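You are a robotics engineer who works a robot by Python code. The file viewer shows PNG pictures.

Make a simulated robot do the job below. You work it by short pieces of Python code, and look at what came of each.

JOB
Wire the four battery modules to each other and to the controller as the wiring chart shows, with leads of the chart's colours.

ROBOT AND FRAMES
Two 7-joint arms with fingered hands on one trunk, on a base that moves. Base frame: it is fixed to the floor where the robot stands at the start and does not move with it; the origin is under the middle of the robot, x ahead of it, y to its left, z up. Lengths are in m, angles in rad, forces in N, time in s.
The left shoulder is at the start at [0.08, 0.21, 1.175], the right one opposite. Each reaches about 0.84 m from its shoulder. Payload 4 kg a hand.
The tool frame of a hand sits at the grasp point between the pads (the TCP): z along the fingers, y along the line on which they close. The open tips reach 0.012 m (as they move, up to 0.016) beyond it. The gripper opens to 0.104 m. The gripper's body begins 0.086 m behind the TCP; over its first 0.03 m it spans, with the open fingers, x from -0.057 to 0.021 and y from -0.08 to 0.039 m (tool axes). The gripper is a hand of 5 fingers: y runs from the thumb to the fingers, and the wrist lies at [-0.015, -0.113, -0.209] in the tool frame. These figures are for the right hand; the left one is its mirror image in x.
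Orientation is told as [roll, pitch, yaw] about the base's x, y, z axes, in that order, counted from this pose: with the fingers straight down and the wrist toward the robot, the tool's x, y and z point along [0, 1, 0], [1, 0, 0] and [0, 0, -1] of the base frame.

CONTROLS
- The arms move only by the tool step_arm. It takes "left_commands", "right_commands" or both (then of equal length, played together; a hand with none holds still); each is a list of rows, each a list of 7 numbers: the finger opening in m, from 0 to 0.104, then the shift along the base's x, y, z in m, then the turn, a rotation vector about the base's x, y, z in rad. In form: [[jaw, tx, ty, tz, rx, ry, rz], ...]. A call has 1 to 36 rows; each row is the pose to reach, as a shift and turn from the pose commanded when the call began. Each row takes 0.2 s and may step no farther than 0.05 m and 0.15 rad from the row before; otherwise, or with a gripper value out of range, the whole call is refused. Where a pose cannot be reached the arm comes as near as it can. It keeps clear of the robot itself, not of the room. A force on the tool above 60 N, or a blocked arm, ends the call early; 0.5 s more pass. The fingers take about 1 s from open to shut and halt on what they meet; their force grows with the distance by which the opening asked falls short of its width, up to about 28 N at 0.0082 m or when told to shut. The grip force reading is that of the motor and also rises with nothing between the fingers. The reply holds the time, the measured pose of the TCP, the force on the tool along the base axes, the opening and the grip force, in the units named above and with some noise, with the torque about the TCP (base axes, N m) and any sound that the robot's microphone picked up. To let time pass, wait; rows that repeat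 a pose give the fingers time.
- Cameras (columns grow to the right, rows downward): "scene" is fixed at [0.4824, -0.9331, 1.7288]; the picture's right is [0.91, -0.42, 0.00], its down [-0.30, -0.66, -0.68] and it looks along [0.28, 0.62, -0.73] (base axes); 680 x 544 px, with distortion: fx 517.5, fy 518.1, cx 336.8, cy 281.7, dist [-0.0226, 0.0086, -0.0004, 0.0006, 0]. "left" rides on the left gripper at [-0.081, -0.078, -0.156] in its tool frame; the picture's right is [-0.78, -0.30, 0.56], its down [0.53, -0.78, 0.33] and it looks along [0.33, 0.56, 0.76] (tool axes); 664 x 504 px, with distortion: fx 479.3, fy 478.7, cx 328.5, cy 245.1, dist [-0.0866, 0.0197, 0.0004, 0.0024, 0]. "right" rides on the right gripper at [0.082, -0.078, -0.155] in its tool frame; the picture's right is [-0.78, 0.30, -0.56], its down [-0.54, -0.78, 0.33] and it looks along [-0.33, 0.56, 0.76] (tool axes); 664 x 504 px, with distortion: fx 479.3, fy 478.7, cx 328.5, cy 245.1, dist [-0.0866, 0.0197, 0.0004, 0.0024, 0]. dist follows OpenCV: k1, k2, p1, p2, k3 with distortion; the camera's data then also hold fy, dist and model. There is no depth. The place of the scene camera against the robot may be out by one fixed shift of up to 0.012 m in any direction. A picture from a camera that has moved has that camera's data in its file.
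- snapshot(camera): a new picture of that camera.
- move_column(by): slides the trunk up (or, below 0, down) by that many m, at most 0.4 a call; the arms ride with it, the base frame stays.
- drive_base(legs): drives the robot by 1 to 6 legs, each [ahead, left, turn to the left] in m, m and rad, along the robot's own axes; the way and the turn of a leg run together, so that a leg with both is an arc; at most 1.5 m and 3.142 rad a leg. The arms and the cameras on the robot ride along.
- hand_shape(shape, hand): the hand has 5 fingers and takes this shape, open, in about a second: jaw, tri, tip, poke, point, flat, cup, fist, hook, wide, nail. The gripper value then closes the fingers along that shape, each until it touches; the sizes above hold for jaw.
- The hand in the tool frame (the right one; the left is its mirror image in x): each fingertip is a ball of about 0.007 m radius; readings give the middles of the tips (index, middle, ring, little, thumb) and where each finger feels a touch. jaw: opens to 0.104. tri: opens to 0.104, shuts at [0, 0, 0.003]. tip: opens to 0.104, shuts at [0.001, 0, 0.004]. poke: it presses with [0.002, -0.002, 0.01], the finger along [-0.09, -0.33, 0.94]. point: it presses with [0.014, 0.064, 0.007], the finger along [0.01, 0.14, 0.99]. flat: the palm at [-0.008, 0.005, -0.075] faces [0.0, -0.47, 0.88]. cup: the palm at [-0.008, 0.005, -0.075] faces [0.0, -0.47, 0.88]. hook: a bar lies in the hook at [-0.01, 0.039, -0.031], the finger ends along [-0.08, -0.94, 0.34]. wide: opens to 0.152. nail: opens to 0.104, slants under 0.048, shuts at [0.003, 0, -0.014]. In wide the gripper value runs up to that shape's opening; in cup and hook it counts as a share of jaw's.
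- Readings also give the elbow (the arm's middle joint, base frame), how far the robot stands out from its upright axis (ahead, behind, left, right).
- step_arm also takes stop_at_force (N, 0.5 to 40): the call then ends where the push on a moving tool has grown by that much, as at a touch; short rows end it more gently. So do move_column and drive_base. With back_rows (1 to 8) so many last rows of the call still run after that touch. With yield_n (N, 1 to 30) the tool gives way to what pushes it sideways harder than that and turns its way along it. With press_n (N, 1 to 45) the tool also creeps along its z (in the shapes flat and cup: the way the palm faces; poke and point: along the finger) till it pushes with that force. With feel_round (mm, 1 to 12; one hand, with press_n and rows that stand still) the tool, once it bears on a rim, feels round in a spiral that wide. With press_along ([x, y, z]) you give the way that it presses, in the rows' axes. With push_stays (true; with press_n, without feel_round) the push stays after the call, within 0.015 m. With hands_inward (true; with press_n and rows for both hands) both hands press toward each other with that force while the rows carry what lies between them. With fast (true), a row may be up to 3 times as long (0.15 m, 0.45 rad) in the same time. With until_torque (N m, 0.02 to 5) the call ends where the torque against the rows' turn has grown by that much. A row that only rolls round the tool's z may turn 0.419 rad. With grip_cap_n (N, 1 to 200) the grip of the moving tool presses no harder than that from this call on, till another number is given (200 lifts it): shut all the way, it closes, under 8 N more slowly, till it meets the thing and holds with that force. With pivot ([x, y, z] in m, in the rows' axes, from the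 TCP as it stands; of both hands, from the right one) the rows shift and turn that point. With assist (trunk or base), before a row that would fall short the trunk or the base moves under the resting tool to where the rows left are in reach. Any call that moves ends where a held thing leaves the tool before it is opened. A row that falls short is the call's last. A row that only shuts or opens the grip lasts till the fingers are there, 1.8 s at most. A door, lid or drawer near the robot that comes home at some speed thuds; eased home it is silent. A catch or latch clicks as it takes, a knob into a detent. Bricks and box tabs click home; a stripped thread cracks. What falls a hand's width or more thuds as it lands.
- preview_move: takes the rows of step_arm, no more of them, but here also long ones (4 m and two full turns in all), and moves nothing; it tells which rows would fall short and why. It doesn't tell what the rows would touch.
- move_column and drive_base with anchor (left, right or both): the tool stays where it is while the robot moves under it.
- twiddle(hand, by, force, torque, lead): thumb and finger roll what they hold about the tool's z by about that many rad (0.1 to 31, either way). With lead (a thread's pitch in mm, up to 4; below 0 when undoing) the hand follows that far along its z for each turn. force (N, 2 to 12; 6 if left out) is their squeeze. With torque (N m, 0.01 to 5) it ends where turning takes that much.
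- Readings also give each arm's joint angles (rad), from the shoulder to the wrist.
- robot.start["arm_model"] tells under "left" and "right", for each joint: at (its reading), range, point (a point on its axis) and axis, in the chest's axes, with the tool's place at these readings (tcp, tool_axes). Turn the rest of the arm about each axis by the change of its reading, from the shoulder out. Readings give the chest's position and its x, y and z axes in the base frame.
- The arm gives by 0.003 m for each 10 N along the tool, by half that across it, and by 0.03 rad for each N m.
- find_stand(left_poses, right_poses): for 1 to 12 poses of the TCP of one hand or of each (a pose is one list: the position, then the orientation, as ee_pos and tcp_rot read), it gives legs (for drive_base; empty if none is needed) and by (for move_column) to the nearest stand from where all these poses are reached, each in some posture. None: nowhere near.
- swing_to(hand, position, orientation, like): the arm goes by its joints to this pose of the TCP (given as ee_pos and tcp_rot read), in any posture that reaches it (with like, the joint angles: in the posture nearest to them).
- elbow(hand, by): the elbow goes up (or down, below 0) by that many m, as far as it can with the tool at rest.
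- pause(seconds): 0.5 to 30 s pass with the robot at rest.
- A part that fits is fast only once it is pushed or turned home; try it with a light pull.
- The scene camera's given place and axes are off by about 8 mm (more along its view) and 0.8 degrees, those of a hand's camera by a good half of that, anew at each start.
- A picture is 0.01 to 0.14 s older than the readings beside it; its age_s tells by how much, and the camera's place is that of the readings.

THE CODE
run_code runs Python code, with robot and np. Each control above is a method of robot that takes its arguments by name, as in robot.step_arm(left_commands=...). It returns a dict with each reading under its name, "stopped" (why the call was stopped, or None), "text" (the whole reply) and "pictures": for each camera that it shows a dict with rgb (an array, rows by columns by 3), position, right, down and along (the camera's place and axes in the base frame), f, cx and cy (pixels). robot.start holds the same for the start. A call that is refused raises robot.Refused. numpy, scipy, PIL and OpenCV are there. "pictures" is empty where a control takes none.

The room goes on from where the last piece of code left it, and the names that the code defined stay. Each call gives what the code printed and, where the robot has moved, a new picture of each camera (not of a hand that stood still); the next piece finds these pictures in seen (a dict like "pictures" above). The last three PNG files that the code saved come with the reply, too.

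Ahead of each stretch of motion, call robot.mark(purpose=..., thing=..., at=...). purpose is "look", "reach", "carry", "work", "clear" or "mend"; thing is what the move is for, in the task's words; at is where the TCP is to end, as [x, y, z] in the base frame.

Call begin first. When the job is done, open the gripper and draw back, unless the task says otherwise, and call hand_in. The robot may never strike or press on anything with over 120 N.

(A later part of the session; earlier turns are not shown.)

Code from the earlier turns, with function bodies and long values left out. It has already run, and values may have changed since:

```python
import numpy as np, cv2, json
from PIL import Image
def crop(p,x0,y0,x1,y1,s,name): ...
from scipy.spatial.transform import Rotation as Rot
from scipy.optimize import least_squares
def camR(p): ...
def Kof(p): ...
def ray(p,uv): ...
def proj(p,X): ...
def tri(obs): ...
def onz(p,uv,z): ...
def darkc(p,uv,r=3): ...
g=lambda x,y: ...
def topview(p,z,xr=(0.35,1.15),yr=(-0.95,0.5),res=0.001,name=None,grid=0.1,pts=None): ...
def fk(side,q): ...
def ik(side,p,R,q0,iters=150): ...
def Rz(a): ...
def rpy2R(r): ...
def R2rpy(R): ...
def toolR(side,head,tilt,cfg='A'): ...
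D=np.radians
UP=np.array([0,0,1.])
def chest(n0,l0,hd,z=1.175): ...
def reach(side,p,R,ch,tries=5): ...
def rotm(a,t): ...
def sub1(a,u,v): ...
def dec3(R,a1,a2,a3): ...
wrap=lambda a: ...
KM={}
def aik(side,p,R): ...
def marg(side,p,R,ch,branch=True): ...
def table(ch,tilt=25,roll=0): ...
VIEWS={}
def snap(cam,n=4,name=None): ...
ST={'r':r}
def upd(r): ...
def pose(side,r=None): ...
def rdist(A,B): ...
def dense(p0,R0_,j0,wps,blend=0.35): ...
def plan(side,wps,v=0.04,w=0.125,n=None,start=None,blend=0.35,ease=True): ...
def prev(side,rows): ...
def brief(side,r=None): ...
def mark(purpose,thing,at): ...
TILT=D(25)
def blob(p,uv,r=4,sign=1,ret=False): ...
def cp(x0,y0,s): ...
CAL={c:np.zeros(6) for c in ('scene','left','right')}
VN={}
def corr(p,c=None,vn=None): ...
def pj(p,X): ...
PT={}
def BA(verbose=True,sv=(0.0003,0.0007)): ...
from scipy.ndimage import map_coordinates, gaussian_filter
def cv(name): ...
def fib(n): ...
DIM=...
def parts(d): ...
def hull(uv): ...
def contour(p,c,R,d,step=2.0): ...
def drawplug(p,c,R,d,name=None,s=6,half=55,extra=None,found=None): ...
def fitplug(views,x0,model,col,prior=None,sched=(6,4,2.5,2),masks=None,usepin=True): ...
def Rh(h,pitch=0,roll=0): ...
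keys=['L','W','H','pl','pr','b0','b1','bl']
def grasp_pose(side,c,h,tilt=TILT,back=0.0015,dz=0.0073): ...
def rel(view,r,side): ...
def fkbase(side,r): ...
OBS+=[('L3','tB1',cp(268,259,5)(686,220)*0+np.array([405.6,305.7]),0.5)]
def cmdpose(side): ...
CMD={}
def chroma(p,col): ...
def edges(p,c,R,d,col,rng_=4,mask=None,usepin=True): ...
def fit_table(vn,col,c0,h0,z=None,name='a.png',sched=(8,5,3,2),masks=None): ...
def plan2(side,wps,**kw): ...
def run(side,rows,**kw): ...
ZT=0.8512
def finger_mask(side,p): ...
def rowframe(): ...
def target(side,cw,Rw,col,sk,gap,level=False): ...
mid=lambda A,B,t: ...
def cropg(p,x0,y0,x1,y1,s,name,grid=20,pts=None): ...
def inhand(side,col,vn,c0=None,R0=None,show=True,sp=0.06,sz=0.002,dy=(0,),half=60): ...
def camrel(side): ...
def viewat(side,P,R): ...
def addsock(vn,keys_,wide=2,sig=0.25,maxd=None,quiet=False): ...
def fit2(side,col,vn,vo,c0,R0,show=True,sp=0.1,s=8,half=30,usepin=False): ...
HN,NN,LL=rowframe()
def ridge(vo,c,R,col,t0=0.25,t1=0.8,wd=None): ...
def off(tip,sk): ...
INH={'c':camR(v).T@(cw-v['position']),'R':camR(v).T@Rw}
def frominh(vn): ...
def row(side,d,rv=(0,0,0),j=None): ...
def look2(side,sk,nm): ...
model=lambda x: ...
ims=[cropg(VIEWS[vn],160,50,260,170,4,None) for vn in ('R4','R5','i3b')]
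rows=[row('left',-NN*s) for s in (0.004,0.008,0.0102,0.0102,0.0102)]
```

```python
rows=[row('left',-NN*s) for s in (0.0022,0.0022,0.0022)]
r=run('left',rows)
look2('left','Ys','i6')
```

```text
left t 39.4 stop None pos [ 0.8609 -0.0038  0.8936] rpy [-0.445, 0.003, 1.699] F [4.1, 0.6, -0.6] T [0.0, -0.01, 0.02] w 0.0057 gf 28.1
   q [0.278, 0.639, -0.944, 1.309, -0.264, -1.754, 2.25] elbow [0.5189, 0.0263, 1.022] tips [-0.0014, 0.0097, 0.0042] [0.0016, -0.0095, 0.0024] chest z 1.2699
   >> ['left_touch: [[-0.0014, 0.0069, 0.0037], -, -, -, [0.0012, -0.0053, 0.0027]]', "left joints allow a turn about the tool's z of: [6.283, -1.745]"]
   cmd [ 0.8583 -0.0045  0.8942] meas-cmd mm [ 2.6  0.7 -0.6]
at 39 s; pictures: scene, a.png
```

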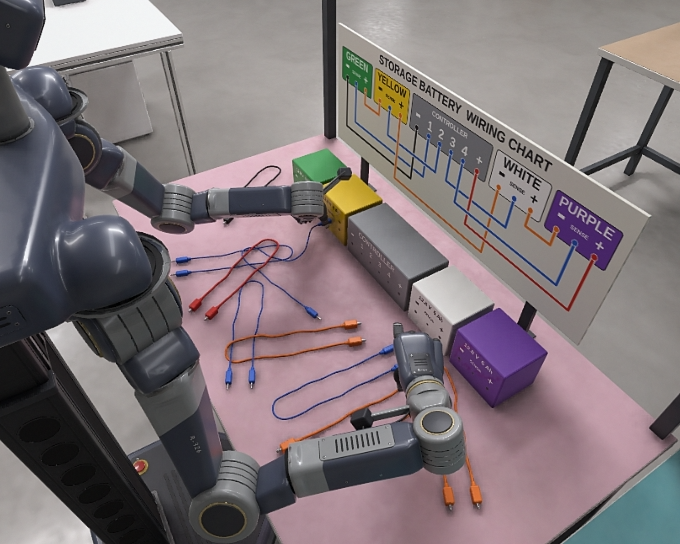

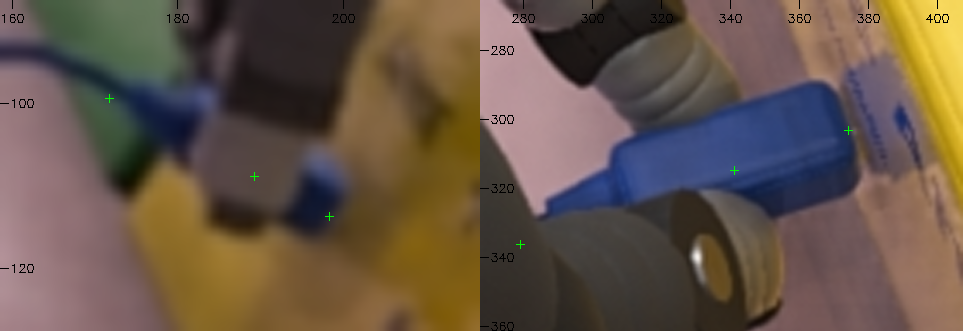

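```python
def refpose(vn,keys_,**kw):
    # per-view pose correction from the sockets seen in that view (sockets held fixed)
    n0=len(OBS);addsock(vn,keys_,**kw);os_=[o for o in OBS if o[0]==vn];OBS[:]=[o for o in OBS if o[0]!=vn]
    if not os_: return
    X=np.array([PT[o[1]] for o in os_]);U=np.array([o[2] for o in os_])
    f=lambda x:np.r_[((pj(corr(VIEWS[vn],None,x),X)-U)/0.25).ravel(),x/np.r_[[0.0007]*3,[0.002]*3]]
    s=least_squares(f,np.zeros(6),x_scale=0.001,loss='soft_l1',f_scale=2);VN[vn]=s.x
    print('  refpose',vn,np.round(s.x*1000,1),'max res %.1f'%(np.abs(s.fun[:-6]).max()*0.25))
refpose('i6b',['Y+','C-','C1','C2','C3','C4','C+','W-','Ws'],wide=0,maxd=4)
c,h=fit_table(['i6b'],'blue',[0.733,-0.236],D(-69.7),name=None)
def approach(side,col,c,h,thing,pre=(),jaw=0.032,hov=0.012,go=True,tilt=None):
    pg,Rg=grasp_pose(side,c,h,tilt=TILT if tilt is None else tilt,back=0.0015)
    wps=list(pre)+[(pg-0.05*Rg[:,2]+0.03*UP,Rg,jaw+0.004),(pg+hov*UP,Rg,jaw)]
    rows=plan2(side,wps,v=0.035,w=0.125);rows+=[rows[-1]]
    t=prev(side,rows);print(len(rows),t.split('\n')[0])
    if go and t.startswith('every'):
        mark('reach',thing,pg);run(side,rows)
    else: print(t)
    return rows
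def release(side,thing,j=0.024):
    p0,R0_=CMD[side];mark('clear',thing,p0-0.04*R0_[:,2])
    d=pose(side)[0]-p0;d=NN*(d@NN)
    rows=[row(side,d,j=j-0.004),row(side,d-0.004*R0_[:,2],j=j),row(side,d-0.02*R0_[:,2]+0.003*UP,j=j+0.002)]
    return run(side,rows)
release('left','blue lead plug in yellow SENSE')
p0,R0_=CMD['left']
approach('left','blue',c,h,'blue lead, second plug',pre=[(p0-0.05*R0_[:,2]-0.02*NN,R0_,0.032)])
snap('left',4,'g2');refpose('g2',['Y+','C-','C1','C2','C3','C4','C+','W-'],wide=3,maxd=8)
c,h=fit_table(['g2'],'blue',c,h)
```

```text
i6b Y+:none C-:(-0.0,-0.6)pk94 C1:(0.1,-0.6)pk100 C2:(0.2,-0.6)pk114 C3:(0.2,-0.4)pk114 C4:(0.2,-0.2)pk117 C+:(0.3,-0.2)pk152 W-:(0.2,-0.0)pk378 Ws:(0.2,0.2)pk372
  refpose i6b [ 0.2  0.9 -0.1 -1.7 -0.3 -0.6] max res 0.2
plug [ 0.7316 -0.2363] head -69.9 res 0.15 n 39
left t 40.5 stop None pos [ 0.8517 -0.0045  0.9154] rpy [-0.442, 0.003, 1.7] F [-0.8, 0.3, 0.3] T [-0.02, 0.0, -0.01] w 0.0245 gf 0.0
   q [0.284, 0.644, -0.935, 1.379, -0.267, -1.82, 2.213] elbow [0.5176, 0.0268, 1.0202] tips [-0.0004, 0.019, 0.0033] [0.0014, -0.0194, 0.0034] chest z 1.2714
   >> ["left joints allow a turn about the tool's z of: [6.283, -0.873]"]
   cmd [ 0.8525 -0.0052  0.9153] meas-cmd mm [-0.8  0.7  0.1]
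17 every row is in reach
left t 44.1 stop None pos [ 0.7308 -0.2333  0.8738] rpy [-0.433, -0.002, 0.35] F [0.0, 0.8, -1.5] T [0.01, -0.02, -0.01] w 0.0312 gf 0.0
   q [0.97, 0.326, -1.855, 1.848, -0.183, -1.159, 1.407] elbow [0.3995, 0.0488, 0.9885] tips [-0.0004, 0.0234, 0.0031] [0.0, -0.0238, 0.0033] chest z 1.271
   >> ["left joints allow a turn about the tool's z of: [6.283, -1.745]"]
   cmd [ 0.7305 -0.2333  0.8741] meas-cmd mm [ 0.3 -0.  -0.3]
g2 Y+:(0.2,0.7)pk242 C-:(0.3,0.6)pk188 C1:(0.5,0.6)pk194 C2:(0.5,0.5)pk193 C3:(0.6,0.5)pk191 C4:none C+:none W-:none
  refpose g2 [ 0.4  0.4 -0.   0.4 -0.4 -0.3] max res 0.1
plug [ 0.7312 -0.236 ] head -69.7 res 0.60 n 120
at 44 s; pictures: scene, left, a.png
```

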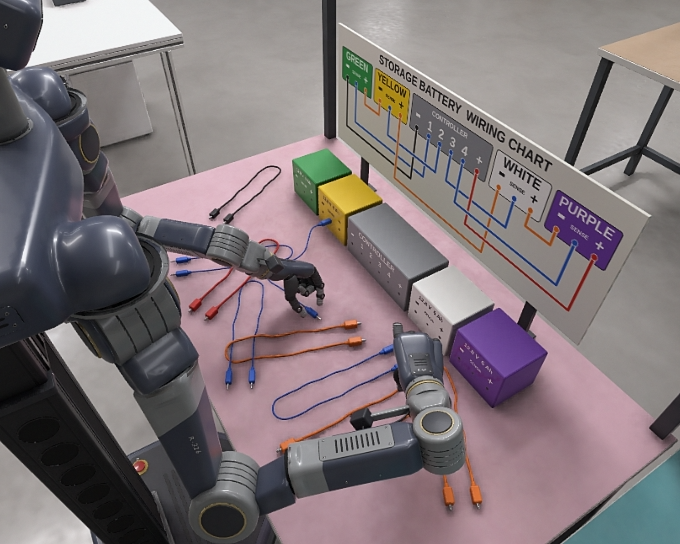

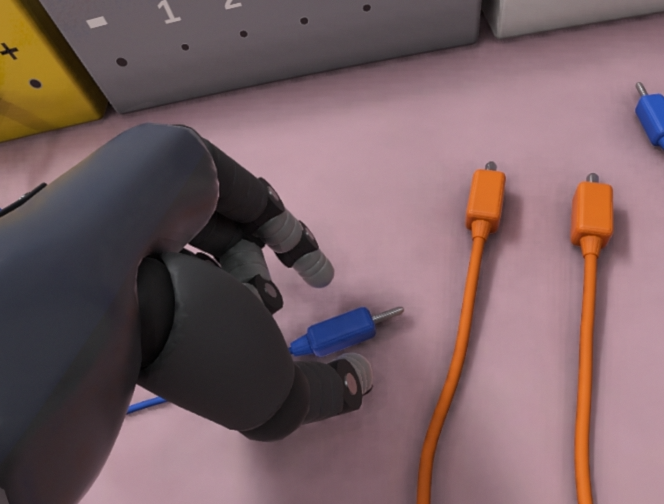

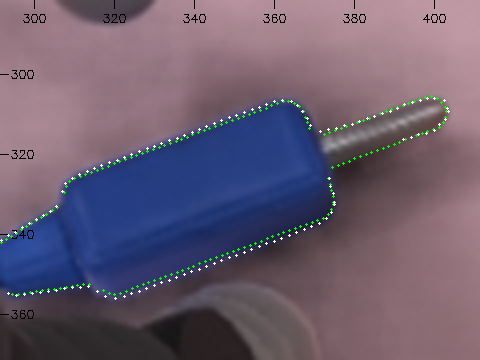

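```python
d0=np.array([DIM['blue'][k] for k in keys])
model=lambda x:(x[:3],Rh(x[3]),dict(DIM['blue'],**dict(zip(keys,x[4:]))))
x,E,e=fitplug([cv(v) for v in ('g2','L3','i6b','L4')],np.r_[c,0.857,h,d0],model,'blue',lambda x:np.r_[(x[4:]-d0)/0.002,(x[2]-0.857)/0.002],sched=(3,2,2))
print(x[:3],[(k,float(v)) for k,v in zip(keys,np.round(x[4:]*1000,1))],e)
def grab(side,col,c,h,thing,cap=12,jaw=None,dz=0.0084,tilt=None,back=0.0025):
    pg,Rg=grasp_pose(side,c,h,tilt=TILT if tilt is None else tilt,back=back,dz=dz);j=jaw or DIM[col]['W']+0.016
    mark('reach',thing,pg)
    rows=plan2(side,[(pg+0.003*UP,Rg,j),(pg,Rg,j)],n=3)
    rows+=[[DIM[col]['W']+0.004]+rows[-1][1:],[0.0]+rows[-1][1:],[0.0]+rows[-1][1:]]
    r=run(side,rows,grip_cap_n=cap)
    snap(side,3,'gr');v=cv('gr');mk=finger_mask(side,v);z=ZT+DIM[col]['H']/2+0.0003
    model=lambda x:(np.array([x[0],x[1],z]),Rh(x[2]),DIM[col]);best=None
    for d in (0,-7,7):
        x,E,e=fitplug([v],[c[0],c[1],h+D(d)],model,col,None,(8,5,3,2),[mk]);sc=len(E[0])-60*e
        if best is None or sc>best[0]: best=(sc,x,E,e)
    sc,x,E,e=best;cw,Rw,_=model(x);P,R=pose(side)
    print('held: c',cw,'head %.1f'%np.degrees(x[2]),'res %.2f n %d'%(e,len(E[0])),'in tool',np.round(R.T@(cw-P)*1000,1))
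    INH.update(c=camR(v).T@(cw-v['position']),R=camR(v).T@Rw)
    drawplug(v,cw,Rw,DIM[col],'b.png',s=3,half=60,found=[q[4] for q in E[0]])
    return cw,Rw
def carry(side,col,cw,Rw,sk,thing,gap=0.01,lift=0.06,via=(),turn=None,go=True):
    pt,Rt=target(side,cw,Rw,col,sk,gap);p0,R0_=CMD[side]
    a=wrap(HN-np.arctan2(Rw[1,0],Rw[0,0])) if turn is None else turn
    if turn is not None:
        b=wrap(HN-np.arctan2(Rw[1,0],Rw[0,0]));a=b+2*np.pi*np.round((turn-b)/(2*np.pi))
    A=p0+lift*UP;B=pt-0.03*NN+0.035*UP
    pts=[A]+[np.array(v_,float) for v_ in via]+[B]
    if len(pts)==2 and abs(a)>2: pts=[A,(A+B)/2+0.01*UP,B]
    L=np.r_[0,np.cumsum([np.linalg.norm(q-p) for p,q in zip(pts,pts[1:])])];fr=0.06+0.94*L/L[-1]
    wps=[(p,Rz(a*f)@R0_,0) for p,f in zip(pts,fr)]+[(pt,Rt,0)]
    rows=plan2(side,wps,v=0.032,w=0.125);rows+=[rows[-1]]*2
    t=prev(side,rows[:36]);print(len(rows),t.split('\n')[0])
    if go and t.startswith('every') and len(rows)<=36:
        mark('carry',thing,pt);run(side,rows)
    else: print(t)
    return rows
cw,Rw=grab('left','blue',c,h,'blue lead, second plug')
if ST['r']['left_gripper_force']>8 and ST['r']['left_grip_width']>0.005:
    carry('left','blue',cw,Rw,'C2','blue lead plug to controller 2')
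    snap('left',5,'m1');snap('right',12,'m2')
    refpose('m2',['C3','C4','C+','W-','Ws'],wide=1,maxd=4);refpose('m1',['C1','C2','C3','C4','C+'],wide=2,maxd=6)
    cw,Rw=frominh('m1');off(cw+Rw[:,0]*0.0275,'C2')
    cw,Rw,tip=fit2('left','blue','m1','m2',cw,Rw,s=10);off(tip,'C2');print('ridge',ridge('m2',cw,Rw,'blue'))
```

```text
[ 0.7321 -0.2356  0.8551] [('L', 27.1), ('W', 10.2), ('H', 14.4), ('pl', 14.6), ('pr', 1.6), ('b0', 4.6), ('b1', 2.8), ('bl', 8.8)] 0.35547886007334845
left t 46.6 stop None pos [ 0.7303 -0.2315  0.864 ] rpy [-0.432, 0.0, 0.357] F [0.5, 0.6, 0.3] T [-0.03, 0.0, 0.01] w 0.0138 gf 11.6
   q [1.0, 0.33, -1.899, 1.824, -0.201, -1.133, 1.44] elbow [0.395, 0.05, 0.986] tips [-0.0007, 0.0108, 0.0028] [-0.0001, -0.011, 0.0014] chest z 1.271
   >> ['left_touch: [[-0.0005, 0.0057, 0.003], -, -, -, [-0.0003, -0.006, 0.0011]]', "left joints allow a turn about the tool's z of: [6.283, -1.92]"]
   cmd [ 0.7298 -0.232   0.8632] meas-cmd mm [0.5 0.5 0.8]
held: c [ 0.7319 -0.236   0.8575] head -73.6 res 0.19 n 63 in tool [-1.6 -0.1  7.9]
17 every row is in reach
left t 50.1 stop None pos [ 0.8593 -0.1835  0.8965] rpy [-0.439, -0.001, 1.763] F [0.4, 0.7, 0.1] T [0.01, 0.02, -0.03] w 0.0135 gf 11.5
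   q [-0.426, 0.799, -0.553, 0.904, -0.342, -1.894, 2.515] elbow [0.5636, -0.1068, 1.0507] tips [-0.0007, 0.0108, 0.0028] [-0.0001, -0.011, 0.0014] chest z 1.2705
   >> ['left_touch: [[-0.0006, 0.0075, 0.0032], -, -, -, [-0.0004, -0.0055, 0.0027]]', "left joints allow a turn about the tool's z of: [2.967, -0.698]"]
   cmd [ 0.8598 -0.1837  0.8964] meas-cmd mm [-0.5  0.2  0.1]
m2 C3:(0.3,-0.4)pk126 C4:(0.2,-0.2)pk127 C+:(0.3,-0.2)pk157 W-:(0.3,-0.0)pk322 Ws:(0.3,0.2)pk305
  refpose m2 [ 0.1  0.6 -0.1 -1.  -0.1 -0. ] max res 0.2
m1 C1:none C2:none C3:none C4:none C+:none
tip - socket (n,l,z) mm [-8.5  0.2 -0.5]
c [ 0.8659 -0.183   0.8912] ypr [ 7.7  0.7 -7.1] n 77 5 tip [ 0.8931 -0.1793  0.8908] in tool [-3.6 -0.8  7.6]
tip - socket (n,l,z) mm [-8.3 -0.5  0.1]
ridge (np.float64(-0.29553804912706794), np.float64(33.55701978534098))
at 51 s; pictures: scene, left, b.png, a.png
```

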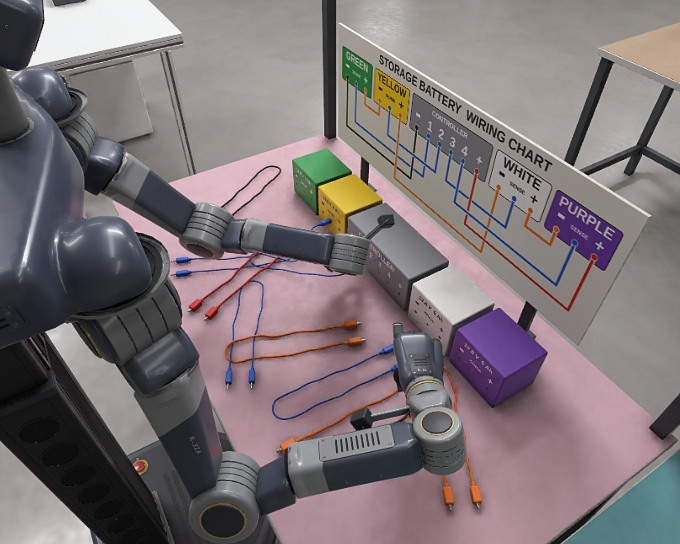

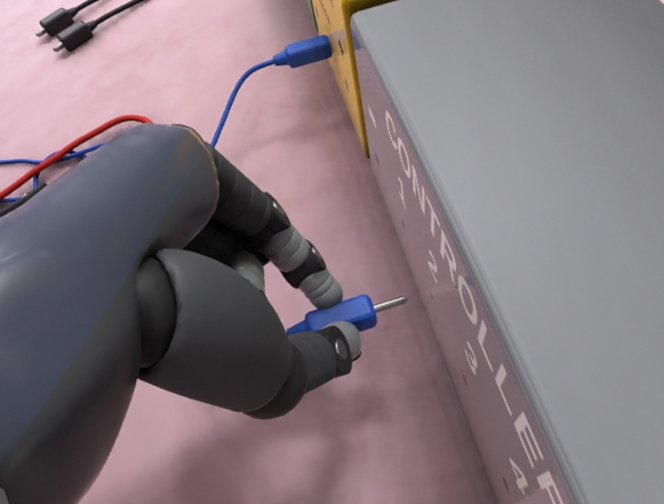

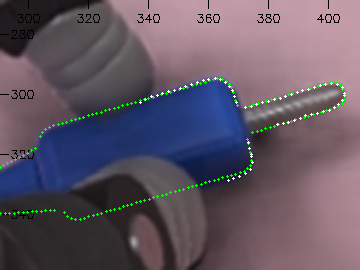

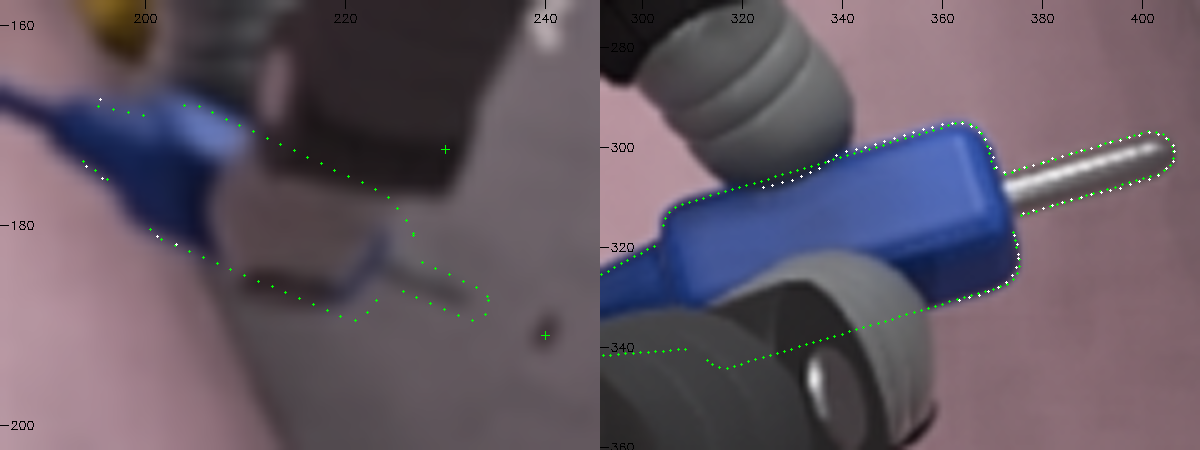

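```python
DIM['blue'].update(L=0.0268,W=0.0102,H=0.0140,pl=0.0143)
def holefind(v,k,rng_=5):
    rad=0.003 if k[1] in '+-' else 0.002
    a=np.linspace(0,2*np.pi,24,endpoint=False);u0=pj(v,PT[k])[0]
    if not(8<u0[0]<v['rgb'].shape[1]-8 and 8<u0[1]<v['rgb'].shape[0]-8): return None
    ring=pj(v,PT[k]+rad*(np.outer(np.cos(a),LL)+np.outer(np.sin(a),UP)))-u0
    C=np.cov(ring.T)*2; n=int(np.sqrt(np.linalg.eigvalsh(C)[1])+5); yy,xx=np.mgrid[-n:n+1,-n:n+1];Pq=np.stack([xx,yy],-1)
    g=lambda S:(lambda k_:k_/k_.sum())(np.exp(-0.5*np.einsum('...i,ij,...j',Pq,np.linalg.inv(S),Pq)))
    K=g(C/4+0.5*np.eye(2))-g(C/2+4*np.eye(2))
    im=v['rgb'].astype(np.float32);im=np.log(im[...,0]+im[...,1]+0.5*im[...,2]+20)
    resp=-cv2.filter2D(im,-1,K.astype(np.float32))
    os_=np.arange(-rng_,rng_+.01,0.1);X,Y=np.meshgrid(u0[0]+os_,u0[1]+os_)
    x0=int(u0[0])-rng_-4;y0=int(u0[1])-rng_-4
    if x0<0 or y0<0: return None
    z=map_coordinates(resp[y0:y0+2*rng_+10,x0:x0+2*rng_+10],[Y-y0,X-x0],order=3,mode='nearest');i=np.unravel_index(z.argmax(),z.shape)
    if min(i)==0 or max(i)==len(os_)-1: return None
    return np.array([X[i],Y[i]]),z[i],u0
def refpose(vn,keys_,rng_=5,minr=0.012,quiet=False,keep=False):
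    VN.pop(vn,None);v=cv(vn);os_=[];txt=[]
    for k in keys_:
        f=holefind(v,k,rng_)
        if f is None or f[1]<minr: txt.append(k+':-');continue
        os_.append((k,f[0]));txt.append('%s:(%.1f,%.1f)%d'%(k,*(f[0]-f[2]),f[1]*1000))
    if not os_: print(vn,'no holes');return
    X=np.array([PT[o[0]] for o in os_]);U=np.array([o[1] for o in os_])
    f=lambda x:np.r_[((pj(corr(VIEWS[vn],None,x),X)-U)/0.3).ravel(),x/np.r_[[0.0008]*3,[0.002]*3]]
    s=least_squares(f,np.zeros(6),x_scale=0.001,loss='soft_l1',f_scale=2);VN[vn]=s.x
    if keep: OBS.extend((vn,k,u,0.3) for k,u in os_)
    if not quiet: print(vn,' '.join(txt),'| corr',np.round(s.x*1000,1),'max res %.1f'%(np.abs(s.fun[:-6]).max()*0.3))
refpose('m1',['C-','C1','C2','C3','C4'],7);refpose('m2',['C2','C3','C4','C+','W-','Ws'],3)
cw,Rw=frominh('m1');off(cw+Rw[:,0]*0.0277,'C2')
def inhand2(side,col,vn,c0,R0,dy=(0,)):
    # height and pitch as at the grasp; only the place in the level plane and the heading are fitted
    v=cv(vn);mk=finger_mask(side,v);e0=Rot.from_matrix(R0).as_euler('ZYX');best=None
    model=lambda x:(np.r_[x[:2],c0[2]],Rh(x[2],e0[1],e0[2]),DIM[col])
    for d in dy:
        x,E,e=fitplug([v],np.r_[c0[:2],e0[0]+D(d)],model,col,None,(7,4,2.5,2),[mk]);sc=len(E[0])-60*e
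        if best is None or sc>best[0]: best=(sc,x,E,e)
    sc,x,E,e=best;c_,R_,d_=model(x);print('own view: head %.1f res %.2f n %d'%(np.degrees(x[2]),e,len(E[0])))
    return c_,R_,c_+R_[:,0]*(d_['L']/2+d_['pl'])
def show2(col,vn,vo,cw,Rw,sk,name='a.png'):
    w=cv(vo);v=cv(vn);d=DIM[col];tip=cw+Rw[:,0]*(d['L']/2+d['pl']);k=479/np.linalg.norm(tip-w['position']);hw=int(0.024*k);u=pj(w,tip-0.004*NN)[0];s=200/hw
    def enh(a):
        a=a.astype(float);lo,hi=np.percentile(a,1),np.percentile(a,99);return np.clip((a-lo)/(hi-lo)*255,0,255).astype(np.uint8)
    x0,y0=int(u[0]-hw),int(u[1]-hw*0.75)
    a=enh(cropg(w,x0,y0,x0+2*hw,y0+1.5*hw,s,None,grid=0));b=a.copy()
    dot=lambda im,q,x0,y0,s,c:cv2.circle(im,(int((q[0]-x0+.5)*s),int((q[1]-y0+.5)*s)),1,c,-1)
    for kk,_,_,_,q,n in contour(w,cw,Rw,d,1.0): dot(b,q,x0,y0,s,(0,255,0))
    for q in pj(w,PT[sk]-np.outer(np.arange(0,0.02,0.002),NN)): dot(b,q,x0,y0,s,(255,0,0))
    u=pj(v,tip-0.006*NN)[0];x0,y0=int(u[0]-50),int(u[1]-37);c=cropg(v,x0,y0,x0+100,y0+75,4,None,grid=0)
    for kk,_,_,_,q,n in contour(v,cw,Rw,d,2.0): dot(c,q,x0,y0,4,(0,255,0))
    for q in pj(v,PT[sk]-np.outer(np.arange(0,0.02,0.002),NN)): dot(c,q,x0,y0,4,(255,0,0))
    hh=min(len(a),len(c));Image.fromarray(np.hstack([a[:hh],b[:hh],c[:hh]])).save(name)
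cw,Rw,tip=inhand2('left','blue','m1',cw,Rw);off(tip,'C2');show2('blue','m1','m2',cw,Rw,'C2')
```

```text
m1 C-:(-5.0,-4.1)272 C1:(4.6,1.1)60 C2:(5.1,1.4)39 C3:(5.4,0.9)84 C4:(6.2,1.5)98 | corr [-1.6  1.  -0.1 -1.1  1.1 -1.1] max res 8.5
m2 C2:(0.3,-0.6)146 C3:(0.3,-0.5)190 C4:(0.2,-0.3)198 C+:(0.4,-0.2)298 W-:(0.4,-0.1)409 Ws:(0.3,0.2)428 | corr [ 0.2  0.7 -0.2 -1.4 -0.1 -0.1] max res 0.2
tip - socket (n,l,z) mm [-9.9  1.2 -0.6]
own view: head 6.9 res 0.18 n 75
tip - socket (n,l,z) mm [-9.8  0.7 -0.6]
at 51 s; pictures: a.png
```

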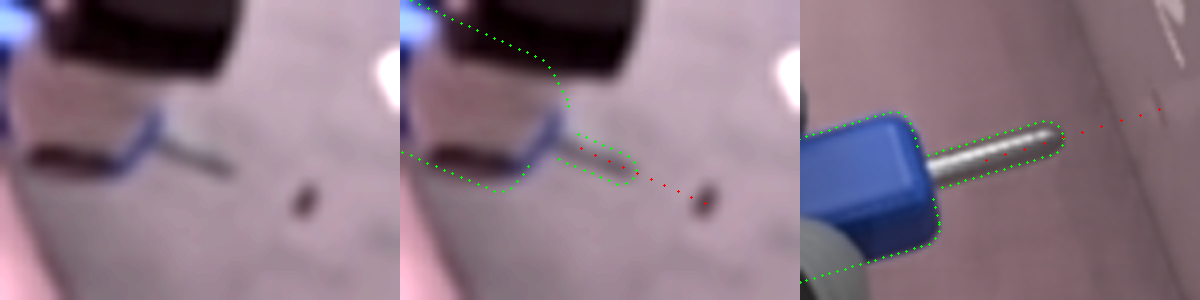

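```python
refpose('m1',['C1','C2','C3','C4'],7,keep=True,quiet=True)
def enter(side,col,tip,sk,thing,depth=0.007,extra=np.zeros(3),rv=(0,0,0),stop=5):
    d=PT[sk]-tip+extra;gap=d@NN;lat=d-gap*NN;P0=pose(side)[0]
    ss=[gap*0.3,max(gap-0.0035,gap*0.5),gap-0.0015]+list(np.arange(gap,gap+depth+0.0004,0.0014))
    rows=[row(side,lat+NN*s,rv) for s in ss]
    mark('work',thing,CMD[side][0]+lat+NN*(gap+DIM[col]['pl']))
    r=run(side,rows,stop_at_force=stop);dep=(pose(side)[0]-P0)@NN-gap
    print('== depth mm %.1f'%(dep*1000));return dep
def seat(side,col,dep,extra=0.008,stop=20):
    p=DIM[col]['pl']-dep+extra+(pose(side)[0]-CMD[side][0])@NN;P0=pose(side)[0]
    n=int(np.ceil(p/0.0018));rows=[row(side,NN*0.0)]+[row(side,NN*p*(i+1)/n) for i in range(n)]
    r=run(side,rows,stop_at_force=stop,grip_cap_n=200);print('== depth mm %.1f'%((dep+(pose(side)[0]-P0)@NN)*1000));return 'snap' in r['text'] or 'click' in r['text']
def pull(side,thing,f=4.0):
    r=ST['r'];F=-np.array(r[side+'_ft_force'])@NN;s=0.00062*F+0.0006*f
    mark('work','light pull on '+thing,CMD[side][0]-s*NN)
    r=run(side,[row(side,-NN*s*a) for a in (0.4,0.8,1,1,1)]);print('== pull N %.1f'%(np.array(r[side+'_ft_force'])@NN))
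dep=enter('left','blue',tip,'C2','blue plug into controller 2',extra=-0.0002*UP)
if dep>0.003:
    if seat('left','blue',dep): pull('left','blue plug in controller 2')
look2('left','C2','i')
```

```text
left t 53.1 stop None pos [ 0.875  -0.1819  0.8961] rpy [-0.436, -0.003, 1.764] F [-4.2, -0.1, 0.7] T [0.02, 0.0, 0.03] w 0.0131 gf 11.8
   q [-0.438, 0.85, -0.539, 0.812, -0.33, -1.847, 2.513] elbow [0.5731, -0.1109, 1.0572] tips [-0.0007, 0.0108, 0.0028] [-0.0001, -0.011, 0.0014] chest z 1.2707
   >> ['left_touch: [[-0.001, 0.0075, 0.0036], -, -, -, [0.0, -0.0048, 0.0025]]', "left joints allow a turn about the tool's z of: [2.967, -0.698]"]
   cmd [ 0.8766 -0.1824  0.8969] meas-cmd mm [-1.6  0.5 -0.8]
== depth mm 5.9
left t 55.5 stop None pos [ 0.8857 -0.1795  0.8982] rpy [-0.433, -0.006, 1.767] F [-11.3, 0.9, 3.0] T [0.02, 0.03, 0.11] w 0.0105 gf 28.6
   q [-0.447, 0.89, -0.529, 0.733, -0.321, -1.812, 2.512] elbow [0.5812, -0.117, 1.0674] tips [-0.0007, 0.0108, 0.0028] [0.0023, -0.0085, 0.0024] chest z 1.2705
   >> ['left_touch: [[-0.001, 0.0064, 0.0032], -, -, -, [0.0015, -0.0051, 0.0013]]', "left joints allow a turn about the tool's z of: [2.793, -0.698]", 'heard: snap']
   cmd [ 0.8913 -0.1806  0.8969] meas-cmd mm [-5.6  1.1  1.3]
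== depth mm 16.9
left t 56.6 stop None pos [ 0.8835 -0.1803  0.897 ] rpy [-0.439, -0.003, 1.761] F [3.3, 2.6, -1.3] T [-0.01, 0.0, -0.03] w 0.0104 gf 27.7
   q [-0.442, 0.867, -0.534, 0.778, -0.332, -1.827, 2.512] elbow [0.577, -0.1103, 1.0646] tips [-0.0004, 0.0093, 0.004] [-0.0015, -0.0106, 0.0017] chest z 1.2704
   >> ['left_touch: [[-0.0014, 0.007, 0.0032], -, -, -, [-0.0011, -0.0056, 0.0021]]', "left joints allow a turn about the tool's z of: [2.967, -0.698]"]
   cmd [ 0.8821 -0.1818  0.8969] meas-cmd mm [1.4 1.5 0.1]
== pull N 3.6
at 57 s; pictures: scene, left, a.png
```

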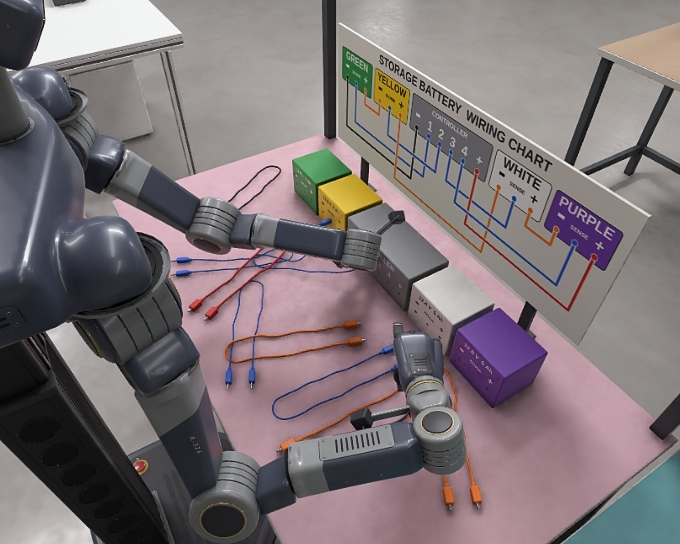

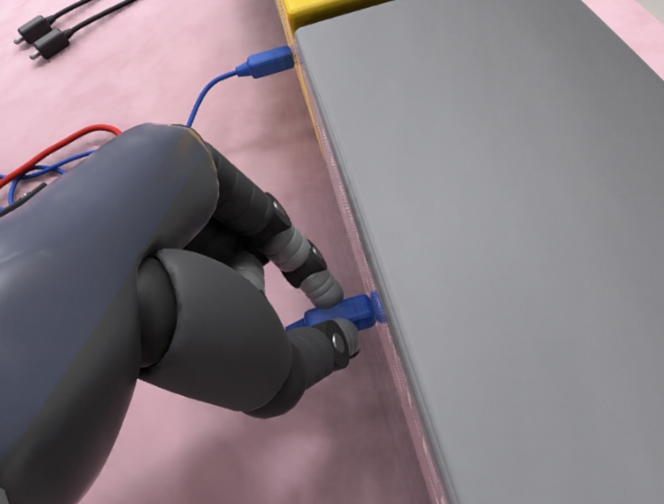

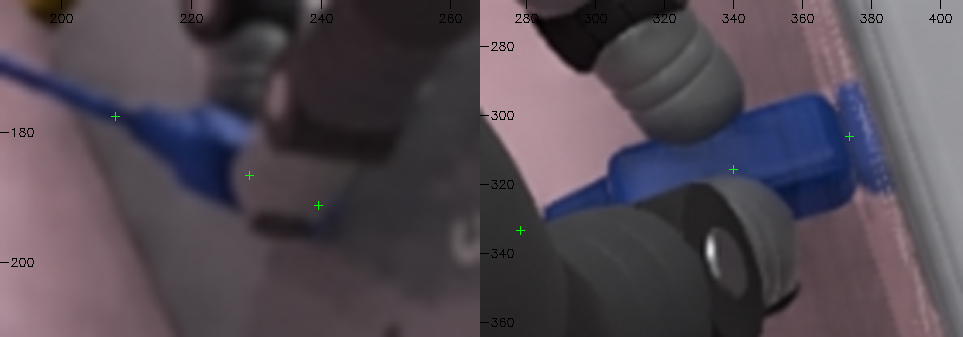

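```python
Ps=BA(False);HN,NN,LL=rowframe();print(np.degrees(HN),CAL['left'],CAL['right'],PT['C2'])
refpose('g2',['Y+','C-','C1','C2','C3'],4);refpose('ib',['C3','C4','C+','W-','Ws'],3)
cOa,hOa=fit_table(['g2','ib'],'orange',[0.7945,-0.3014],D(-14),name=None)
cOb,hOb=fit_table(['g2','ib'],'orange',[0.783,-0.346],D(-13),name='a.png')
def chestnow(dz=0): return (np.array(ST['r']['chest position'])+dz*UP,np.array(ST['r']['chest axes']).T)
for c_,h_ in ((cOa,hOa),(cOb,hOb)):
    for t in (25,30):
        pg,Rg=grasp_pose('left',c_,h_,D(t));m=marg('left',pg,Rg,chestnow());print(t,m[0],m[1],np.linalg.norm(pg+Rg@KM['left']['w']-(chestnow()[0]+chestnow()[1]@KM['left']['P'][1])))
```

```text
6.9251064930366155 [-0.      0.0053  0.0019 -0.0066  0.002  -0.0064] [ 0.0077 -0.0008 -0.002   0.0001 -0.0039 -0.0046] [ 0.902  -0.1774  0.8908]
g2 Y+:(0.0,0.5)334 C-:(-0.1,0.4)258 C1:(0.1,0.4)311 C2:(0.2,0.4)307 C3:(0.3,0.3)298 | corr [ 0.4  0.2 -0.1  0.2 -0.2 -0.2] max res 0.1
ib C3:(0.5,-0.6)129 C4:(0.4,-0.5)170 C+:(0.5,-0.4)271 W-:(0.4,-0.2)428 Ws:(0.4,0.1)439 | corr [ 0.2  0.5 -0.2 -1.6 -0.1  0.3] max res 0.2
plug [ 0.7944 -0.3014] head -14.2 res 0.32 n 92
plug [ 0.7832 -0.3462] head -14.1 res 0.24 n 99
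25 0.3552632970119747 [-0.9963  0.5857  0.0792  1.0399 -0.8072 -1.6519  2.2376] 0.500828937293349
30 0.4553110630669206 [-1.1538  0.5491  0.3127  1.0817 -0.9671 -1.5518  2.265 ] 0.4937620567263899
25 0.243284148904787 [-0.8223  0.7215 -0.4602  0.8785 -0.4369 -1.7638  2.4722] 0.5260183181699417
30 0.300827758400227 [-0.9114  0.6523 -0.2892  0.9237 -0.6216 -1.7063  2.4872] 0.519306370357658
at 57 s; pictures: a.png
```

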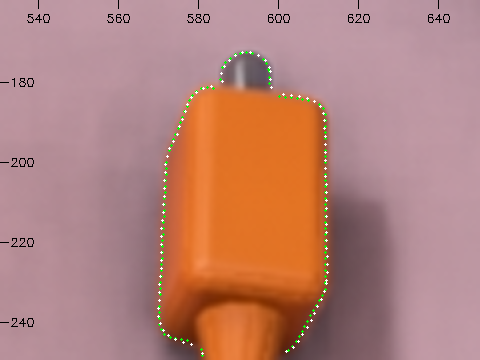

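```python
release('left','blue plug in controller 2')
p0,R0_=CMD['left']
rows=approach('left','orange',cOa,hOa,'orange lead plug',pre=[(p0-0.035*R0_[:,2]-0.02*NN,R0_,0.032)],jaw=0.034)
snap('left',4,'g3');refpose('g3',['C-','C1','C3','C4'],5)
c,h=fit_table(['g3'],'orange',cOa,hOa)
```

```text
left t 57.7 stop None pos [ 0.8734 -0.1823  0.9193] rpy [-0.439, -0.001, 1.761] F [1.2, 0.5, -0.4] T [-0.01, 0.02, -0.03] w 0.022 gf 0.0
   q [-0.429, 0.857, -0.536, 0.874, -0.342, -1.904, 2.477] elbow [0.5741, -0.1089, 1.0621] tips [0.0007, 0.0182, 0.0031] [0.0005, -0.0188, 0.004] chest z 1.2716
   >> ["left joints allow a turn about the tool's z of: [5.585, -0.698]"]
   cmd [ 0.8754 -0.1832  0.918 ] meas-cmd mm [-2.   0.9  1.3]
10 every row is in reach
left t 60.0 stop None pos [ 0.7903 -0.2997  0.8744] rpy [-0.435, -0.004, 1.327] F [-0.3, 0.0, 0.7] T [-0.04, 0.0, 0.03] w 0.0342 gf 0.0
   q [-0.716, 0.614, -0.426, 1.084, -0.52, -1.789, 2.339] elbow [0.5045, -0.135, 1.0127] tips [-0.0001, 0.0238, 0.0045] [-0.0003, -0.024, 0.0031] chest z 1.2701
   >> ["left joints allow a turn about the tool's z of: [5.76, -1.047]"]
   cmd [ 0.7913 -0.3006  0.8741] meas-cmd mm [-1.   0.9  0.3]
g3 C-:- C1:- C3:(-0.7,0.4)278 C4:(-0.9,0.3)299 | corr [ 0.2 -0.2  0.1  0.  -0.3 -0.3] max res 0.1
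plug [ 0.7941 -0.3013] head -14.0 res 0.50 n 125
at 60 s; pictures: scene, left, a.png
```

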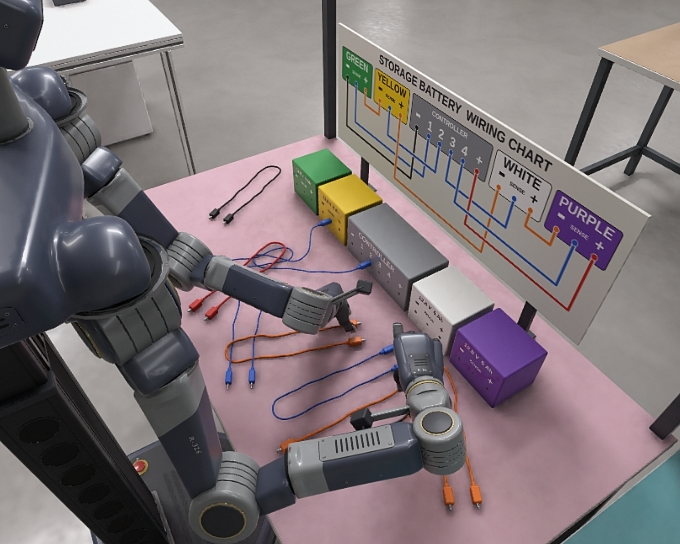

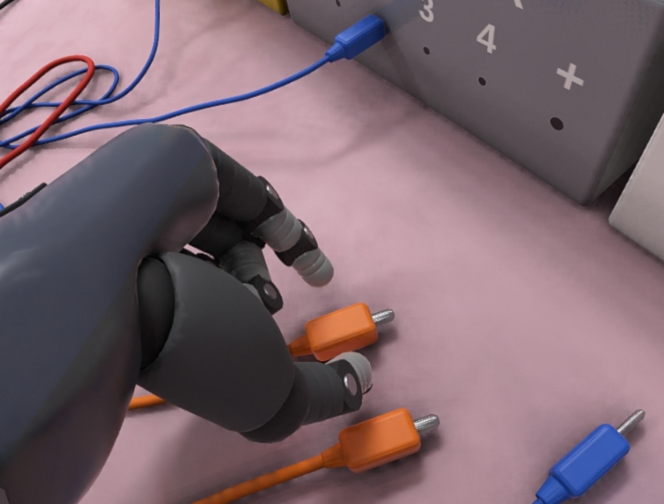

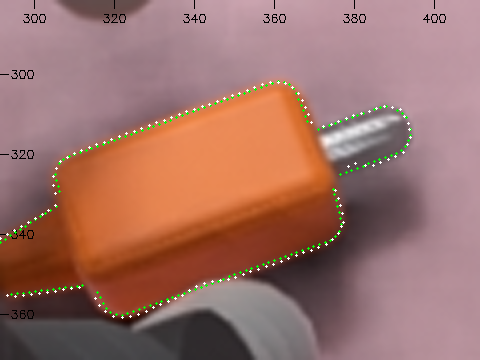

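```python
def measure(side,col,sk,own,other,dy=(0,)):
    o='right' if side=='left' else 'left'
    snap(side,5,'m1');snap(o,12,'m2')
    refpose('m2',other,3);refpose('m1',own,7)
    cw,Rw=frominh('m1');off(cw+Rw[:,0]*(DIM[col]['L']/2+DIM[col]['pl']),sk)
    cw,Rw,tip=inhand2(side,col,'m1',cw,Rw,dy);off(tip,sk);show2(col,'m1','m2',cw,Rw,sk)
    return cw,Rw,tip
cw,Rw=grab('left','orange',c,h,'orange lead plug')
if ST['r']['left_gripper_force']>8 and ST['r']['left_grip_width']>0.008:
    carry('left','orange',cw,Rw,'G+','orange lead plug to green +',lift=0.07,via=[(0.77,-0.15,0.95),(0.765,0.03,0.95)])
    cw,Rw,tip=measure('left','orange','G+',['Gs','G+','Y-'],['Y+','C-','C1','C3','C4','C+','W-','Ws'],dy=(0,-8,8))
```

```text
left t 62.3 stop None pos [ 0.7895 -0.3     0.8648] rpy [-0.435, -0.002, 1.327] F [-0.5, -0.8, -0.6] T [0.01, 0.0, 0.02] w 0.0165 gf 12.3
   q [-0.721, 0.604, -0.426, 1.061, -0.52, -1.765, 2.36] elbow [0.4994, -0.1322, 1.0127] tips [-0.0012, 0.0115, 0.0034] [0.0005, -0.0131, 0.0021] chest z 1.27
   >> ['left_touch: [[-0.0008, 0.0074, 0.0037], -, -, -, [0.0004, -0.0084, 0.0022]]', "left joints allow a turn about the tool's z of: [5.76, -1.047]"]
   cmd [ 0.79   -0.3003  0.8632] meas-cmd mm [-0.5  0.3  1.6]
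held: c [ 0.7945 -0.2998  0.8585] head -16.2 res 0.38 n 66 in tool [-1.7  1.4  7.7]
20 every row is in reach
left t 66.4 stop None pos [0.8322 0.0927 0.8957] rpy [-0.432, 0.0, 1.729] F [-0.5, -0.6, 0.0] T [0.01, 0.0, 0.01] w 0.0145 gf 12.1
   q [0.054, 0.393, -0.162, 1.433, -0.642, -1.522, 1.808] elbow [0.4614, -0.0344, 0.9861] tips [-0.0012, 0.0115, 0.0034] [-0.0016, -0.0128, 0.002] chest z 1.2708
   >> ['left_touch: [[-0.0013, 0.0066, 0.0029], -, -, -, [0.0004, -0.0082, 0.0016]]', "left joints allow a turn about the tool's z of: [5.236, -2.094]"]
   cmd [0.8312 0.0918 0.8955] meas-cmd mm [1.  0.9 0.2]
m2 Y+:(0.2,-1.0)228 C-:(0.3,-1.0)167 C1:(0.2,-0.9)135 C3:(0.3,-0.6)204 C4:(0.3,-0.5)224 C+:(0.4,-0.4)257 W-:(0.4,-0.2)424 Ws:(0.4,0.0)460 | corr [ 0.2  1.  -0.2 -2.  -0.1 -0.7] max res 0.2
m1 Gs:- G+:(1.3,4.8)35 Y-:(0.9,2.9)165 | corr [-0.3  0.4  2.9  1.5  0.3 -0.7] max res 0.3
tip - socket (n,l,z) mm [-8.2  0.3  1.5]
own view: head 12.7 res 0.34 n 64
tip - socket (n,l,z) mm [-7.4  2.8  1.5]
at 67 s; pictures: scene, left, b.png, a.png
```

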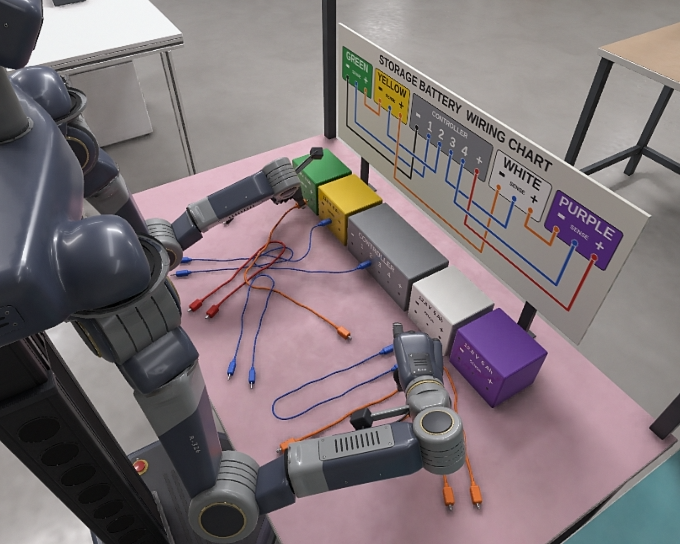

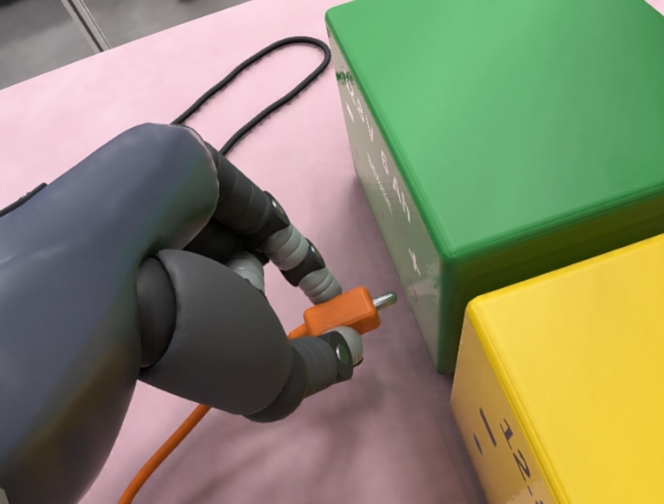

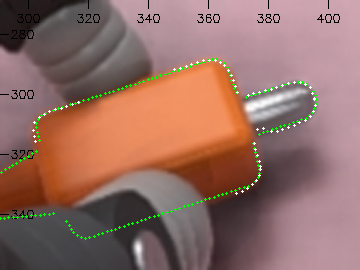

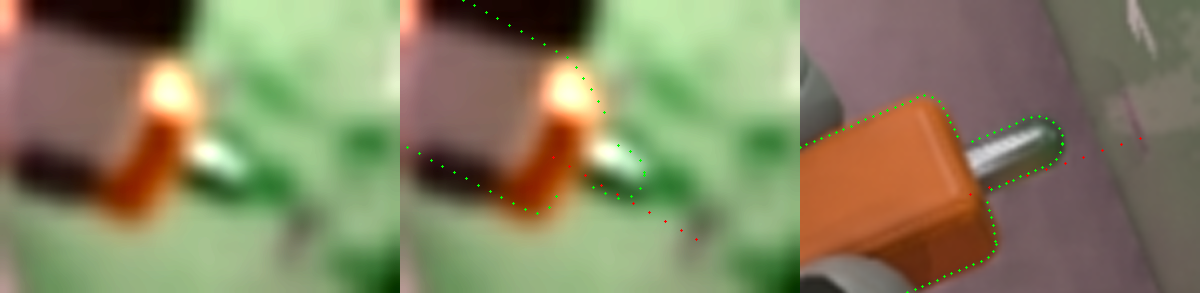

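```python
VN.pop('m1');v=cv('m1')
ims=[]
for k in ('Gs','G+','Y-'):
    u=pj(v,PT[k])[0];a=cropg(v,u[0]-16,u[1]-20,u[0]+16,u[1]+20,8,None,grid=0).astype(float);lo,hi=np.percentile(a,1,axis=(0,1)),np.percentile(a,99,axis=(0,1));a=np.clip((a-lo)/(hi-lo)*255,0,255).astype(np.uint8)[:312,:248].copy()
    t=np.linspace(0,2*np.pi,24,endpoint=False);rad=0.003 if k[1] in '+-' else 0.002
    for q in pj(v,PT[k]+rad*(np.outer(np.cos(t),LL)+np.outer(np.sin(t),UP))): cv2.circle(a,(int((q[0]-int(u[0]-16)+.5)*8),int((q[1]-int(u[1]-20)+.5)*8)),1,(255,0,0),-1)
    ims.append(a);print(k,u)
Image.fromarray(np.hstack(ims)).save('a.png')
cw,Rw=frominh('m1');cw,Rw,tip=inhand2('left','orange','m1',cw,Rw,(6,));off(tip,'G+')
```

```text
Gs [382.0046 215.424 ]
G+ [414.2525 291.6854]
Y- [476.126  441.4283]
own view: head 12.8 res 0.33 n 66
tip - socket (n,l,z) mm [-7.1  2.1 -1.5]
at 67 s; pictures: a.png
```

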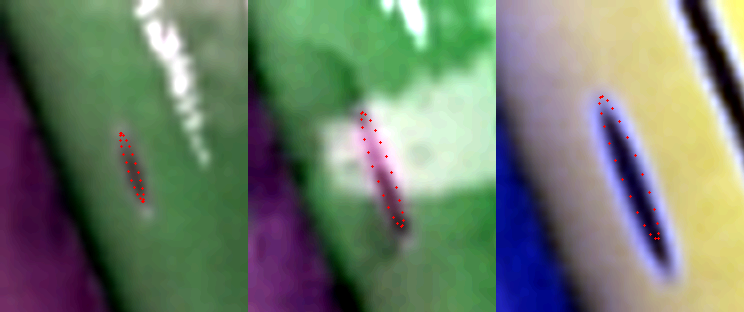

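```python
def sidecheck(col,vo,cw,Rw,name='a.png',xs=None):
    # centre of the plug's colour across its axis, at stations along it, as a height error in mm
    w=cv(vo);d=DIM[col];ch=chroma(w,col);k=479/np.linalg.norm(cw-w['position']);out=[];pts=[]
    e=pj(w,cw+0.01*Rw[:,0])[0]-pj(w,cw)[0];e/=np.linalg.norm(e);n=np.array([e[1],-e[0]]);upv=pj(w,cw+0.001*UP)[0]-pj(w,cw)[0]
    if n@upv<0:n=-n
    for x in (xs or [-0.021,-0.018,-0.015,-0.012,-0.009,0.009,0.011,0.013,0.015]):
        u=pj(w,cw+x*Rw[:,0])[0];os_=np.arange(-0.014*k,0.014*k,0.2)
        pr=map_coordinates(ch,[u[1]+os_*n[1],u[0]+os_*n[0]],order=1);i=pr.argmax();lo=i;hi=i
        b0,b1=pr[:4].mean(),pr[-4:].mean()
        while lo>0 and pr[lo]>(0.8*pr[i]+b0)/2*1.0: lo-=1
        while hi<len(pr)-1 and pr[hi]>(0.8*pr[i]+b1)/2*1.0: hi+=1
        out.append('%d:%+.1f(w%.0f)'%(x*1000,(os_[lo]+os_[hi])/2/(n@upv),(os_[hi]-os_[lo])/k*1000));pts+=[u+os_[lo]*n,u+os_[hi]*n]
    print('side mm',' '.join(out))
    hw=int(0.042*k)
    if name:
        a=drawplug(w,cw,Rw,d,None,s=280/hw,half=hw,found=pts);u=pj(w,cw+Rw[:,0]*0.005)[0];x0=max(0,int(u[0]-hw));y0=max(0,int(u[1]-hw*0.75))
        b=cropg(w,x0,y0,x0+2*hw,y0+1.5*hw,280/hw,None);Image.fromarray(np.hstack([a,b])).save(name)
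sidecheck('orange','m2',cw,Rw)
```

```text
side mm -21:-0.2(w9) -18:+0.5(w11) -15:+2.0(w16) -12:+1.5(w18) -9:+0.8(w21) 9:+3.0(w18) 11:+2.3(w19) 13:+1.7(w19) 15:+1.4(w17)
at 67 s; pictures: a.png
```

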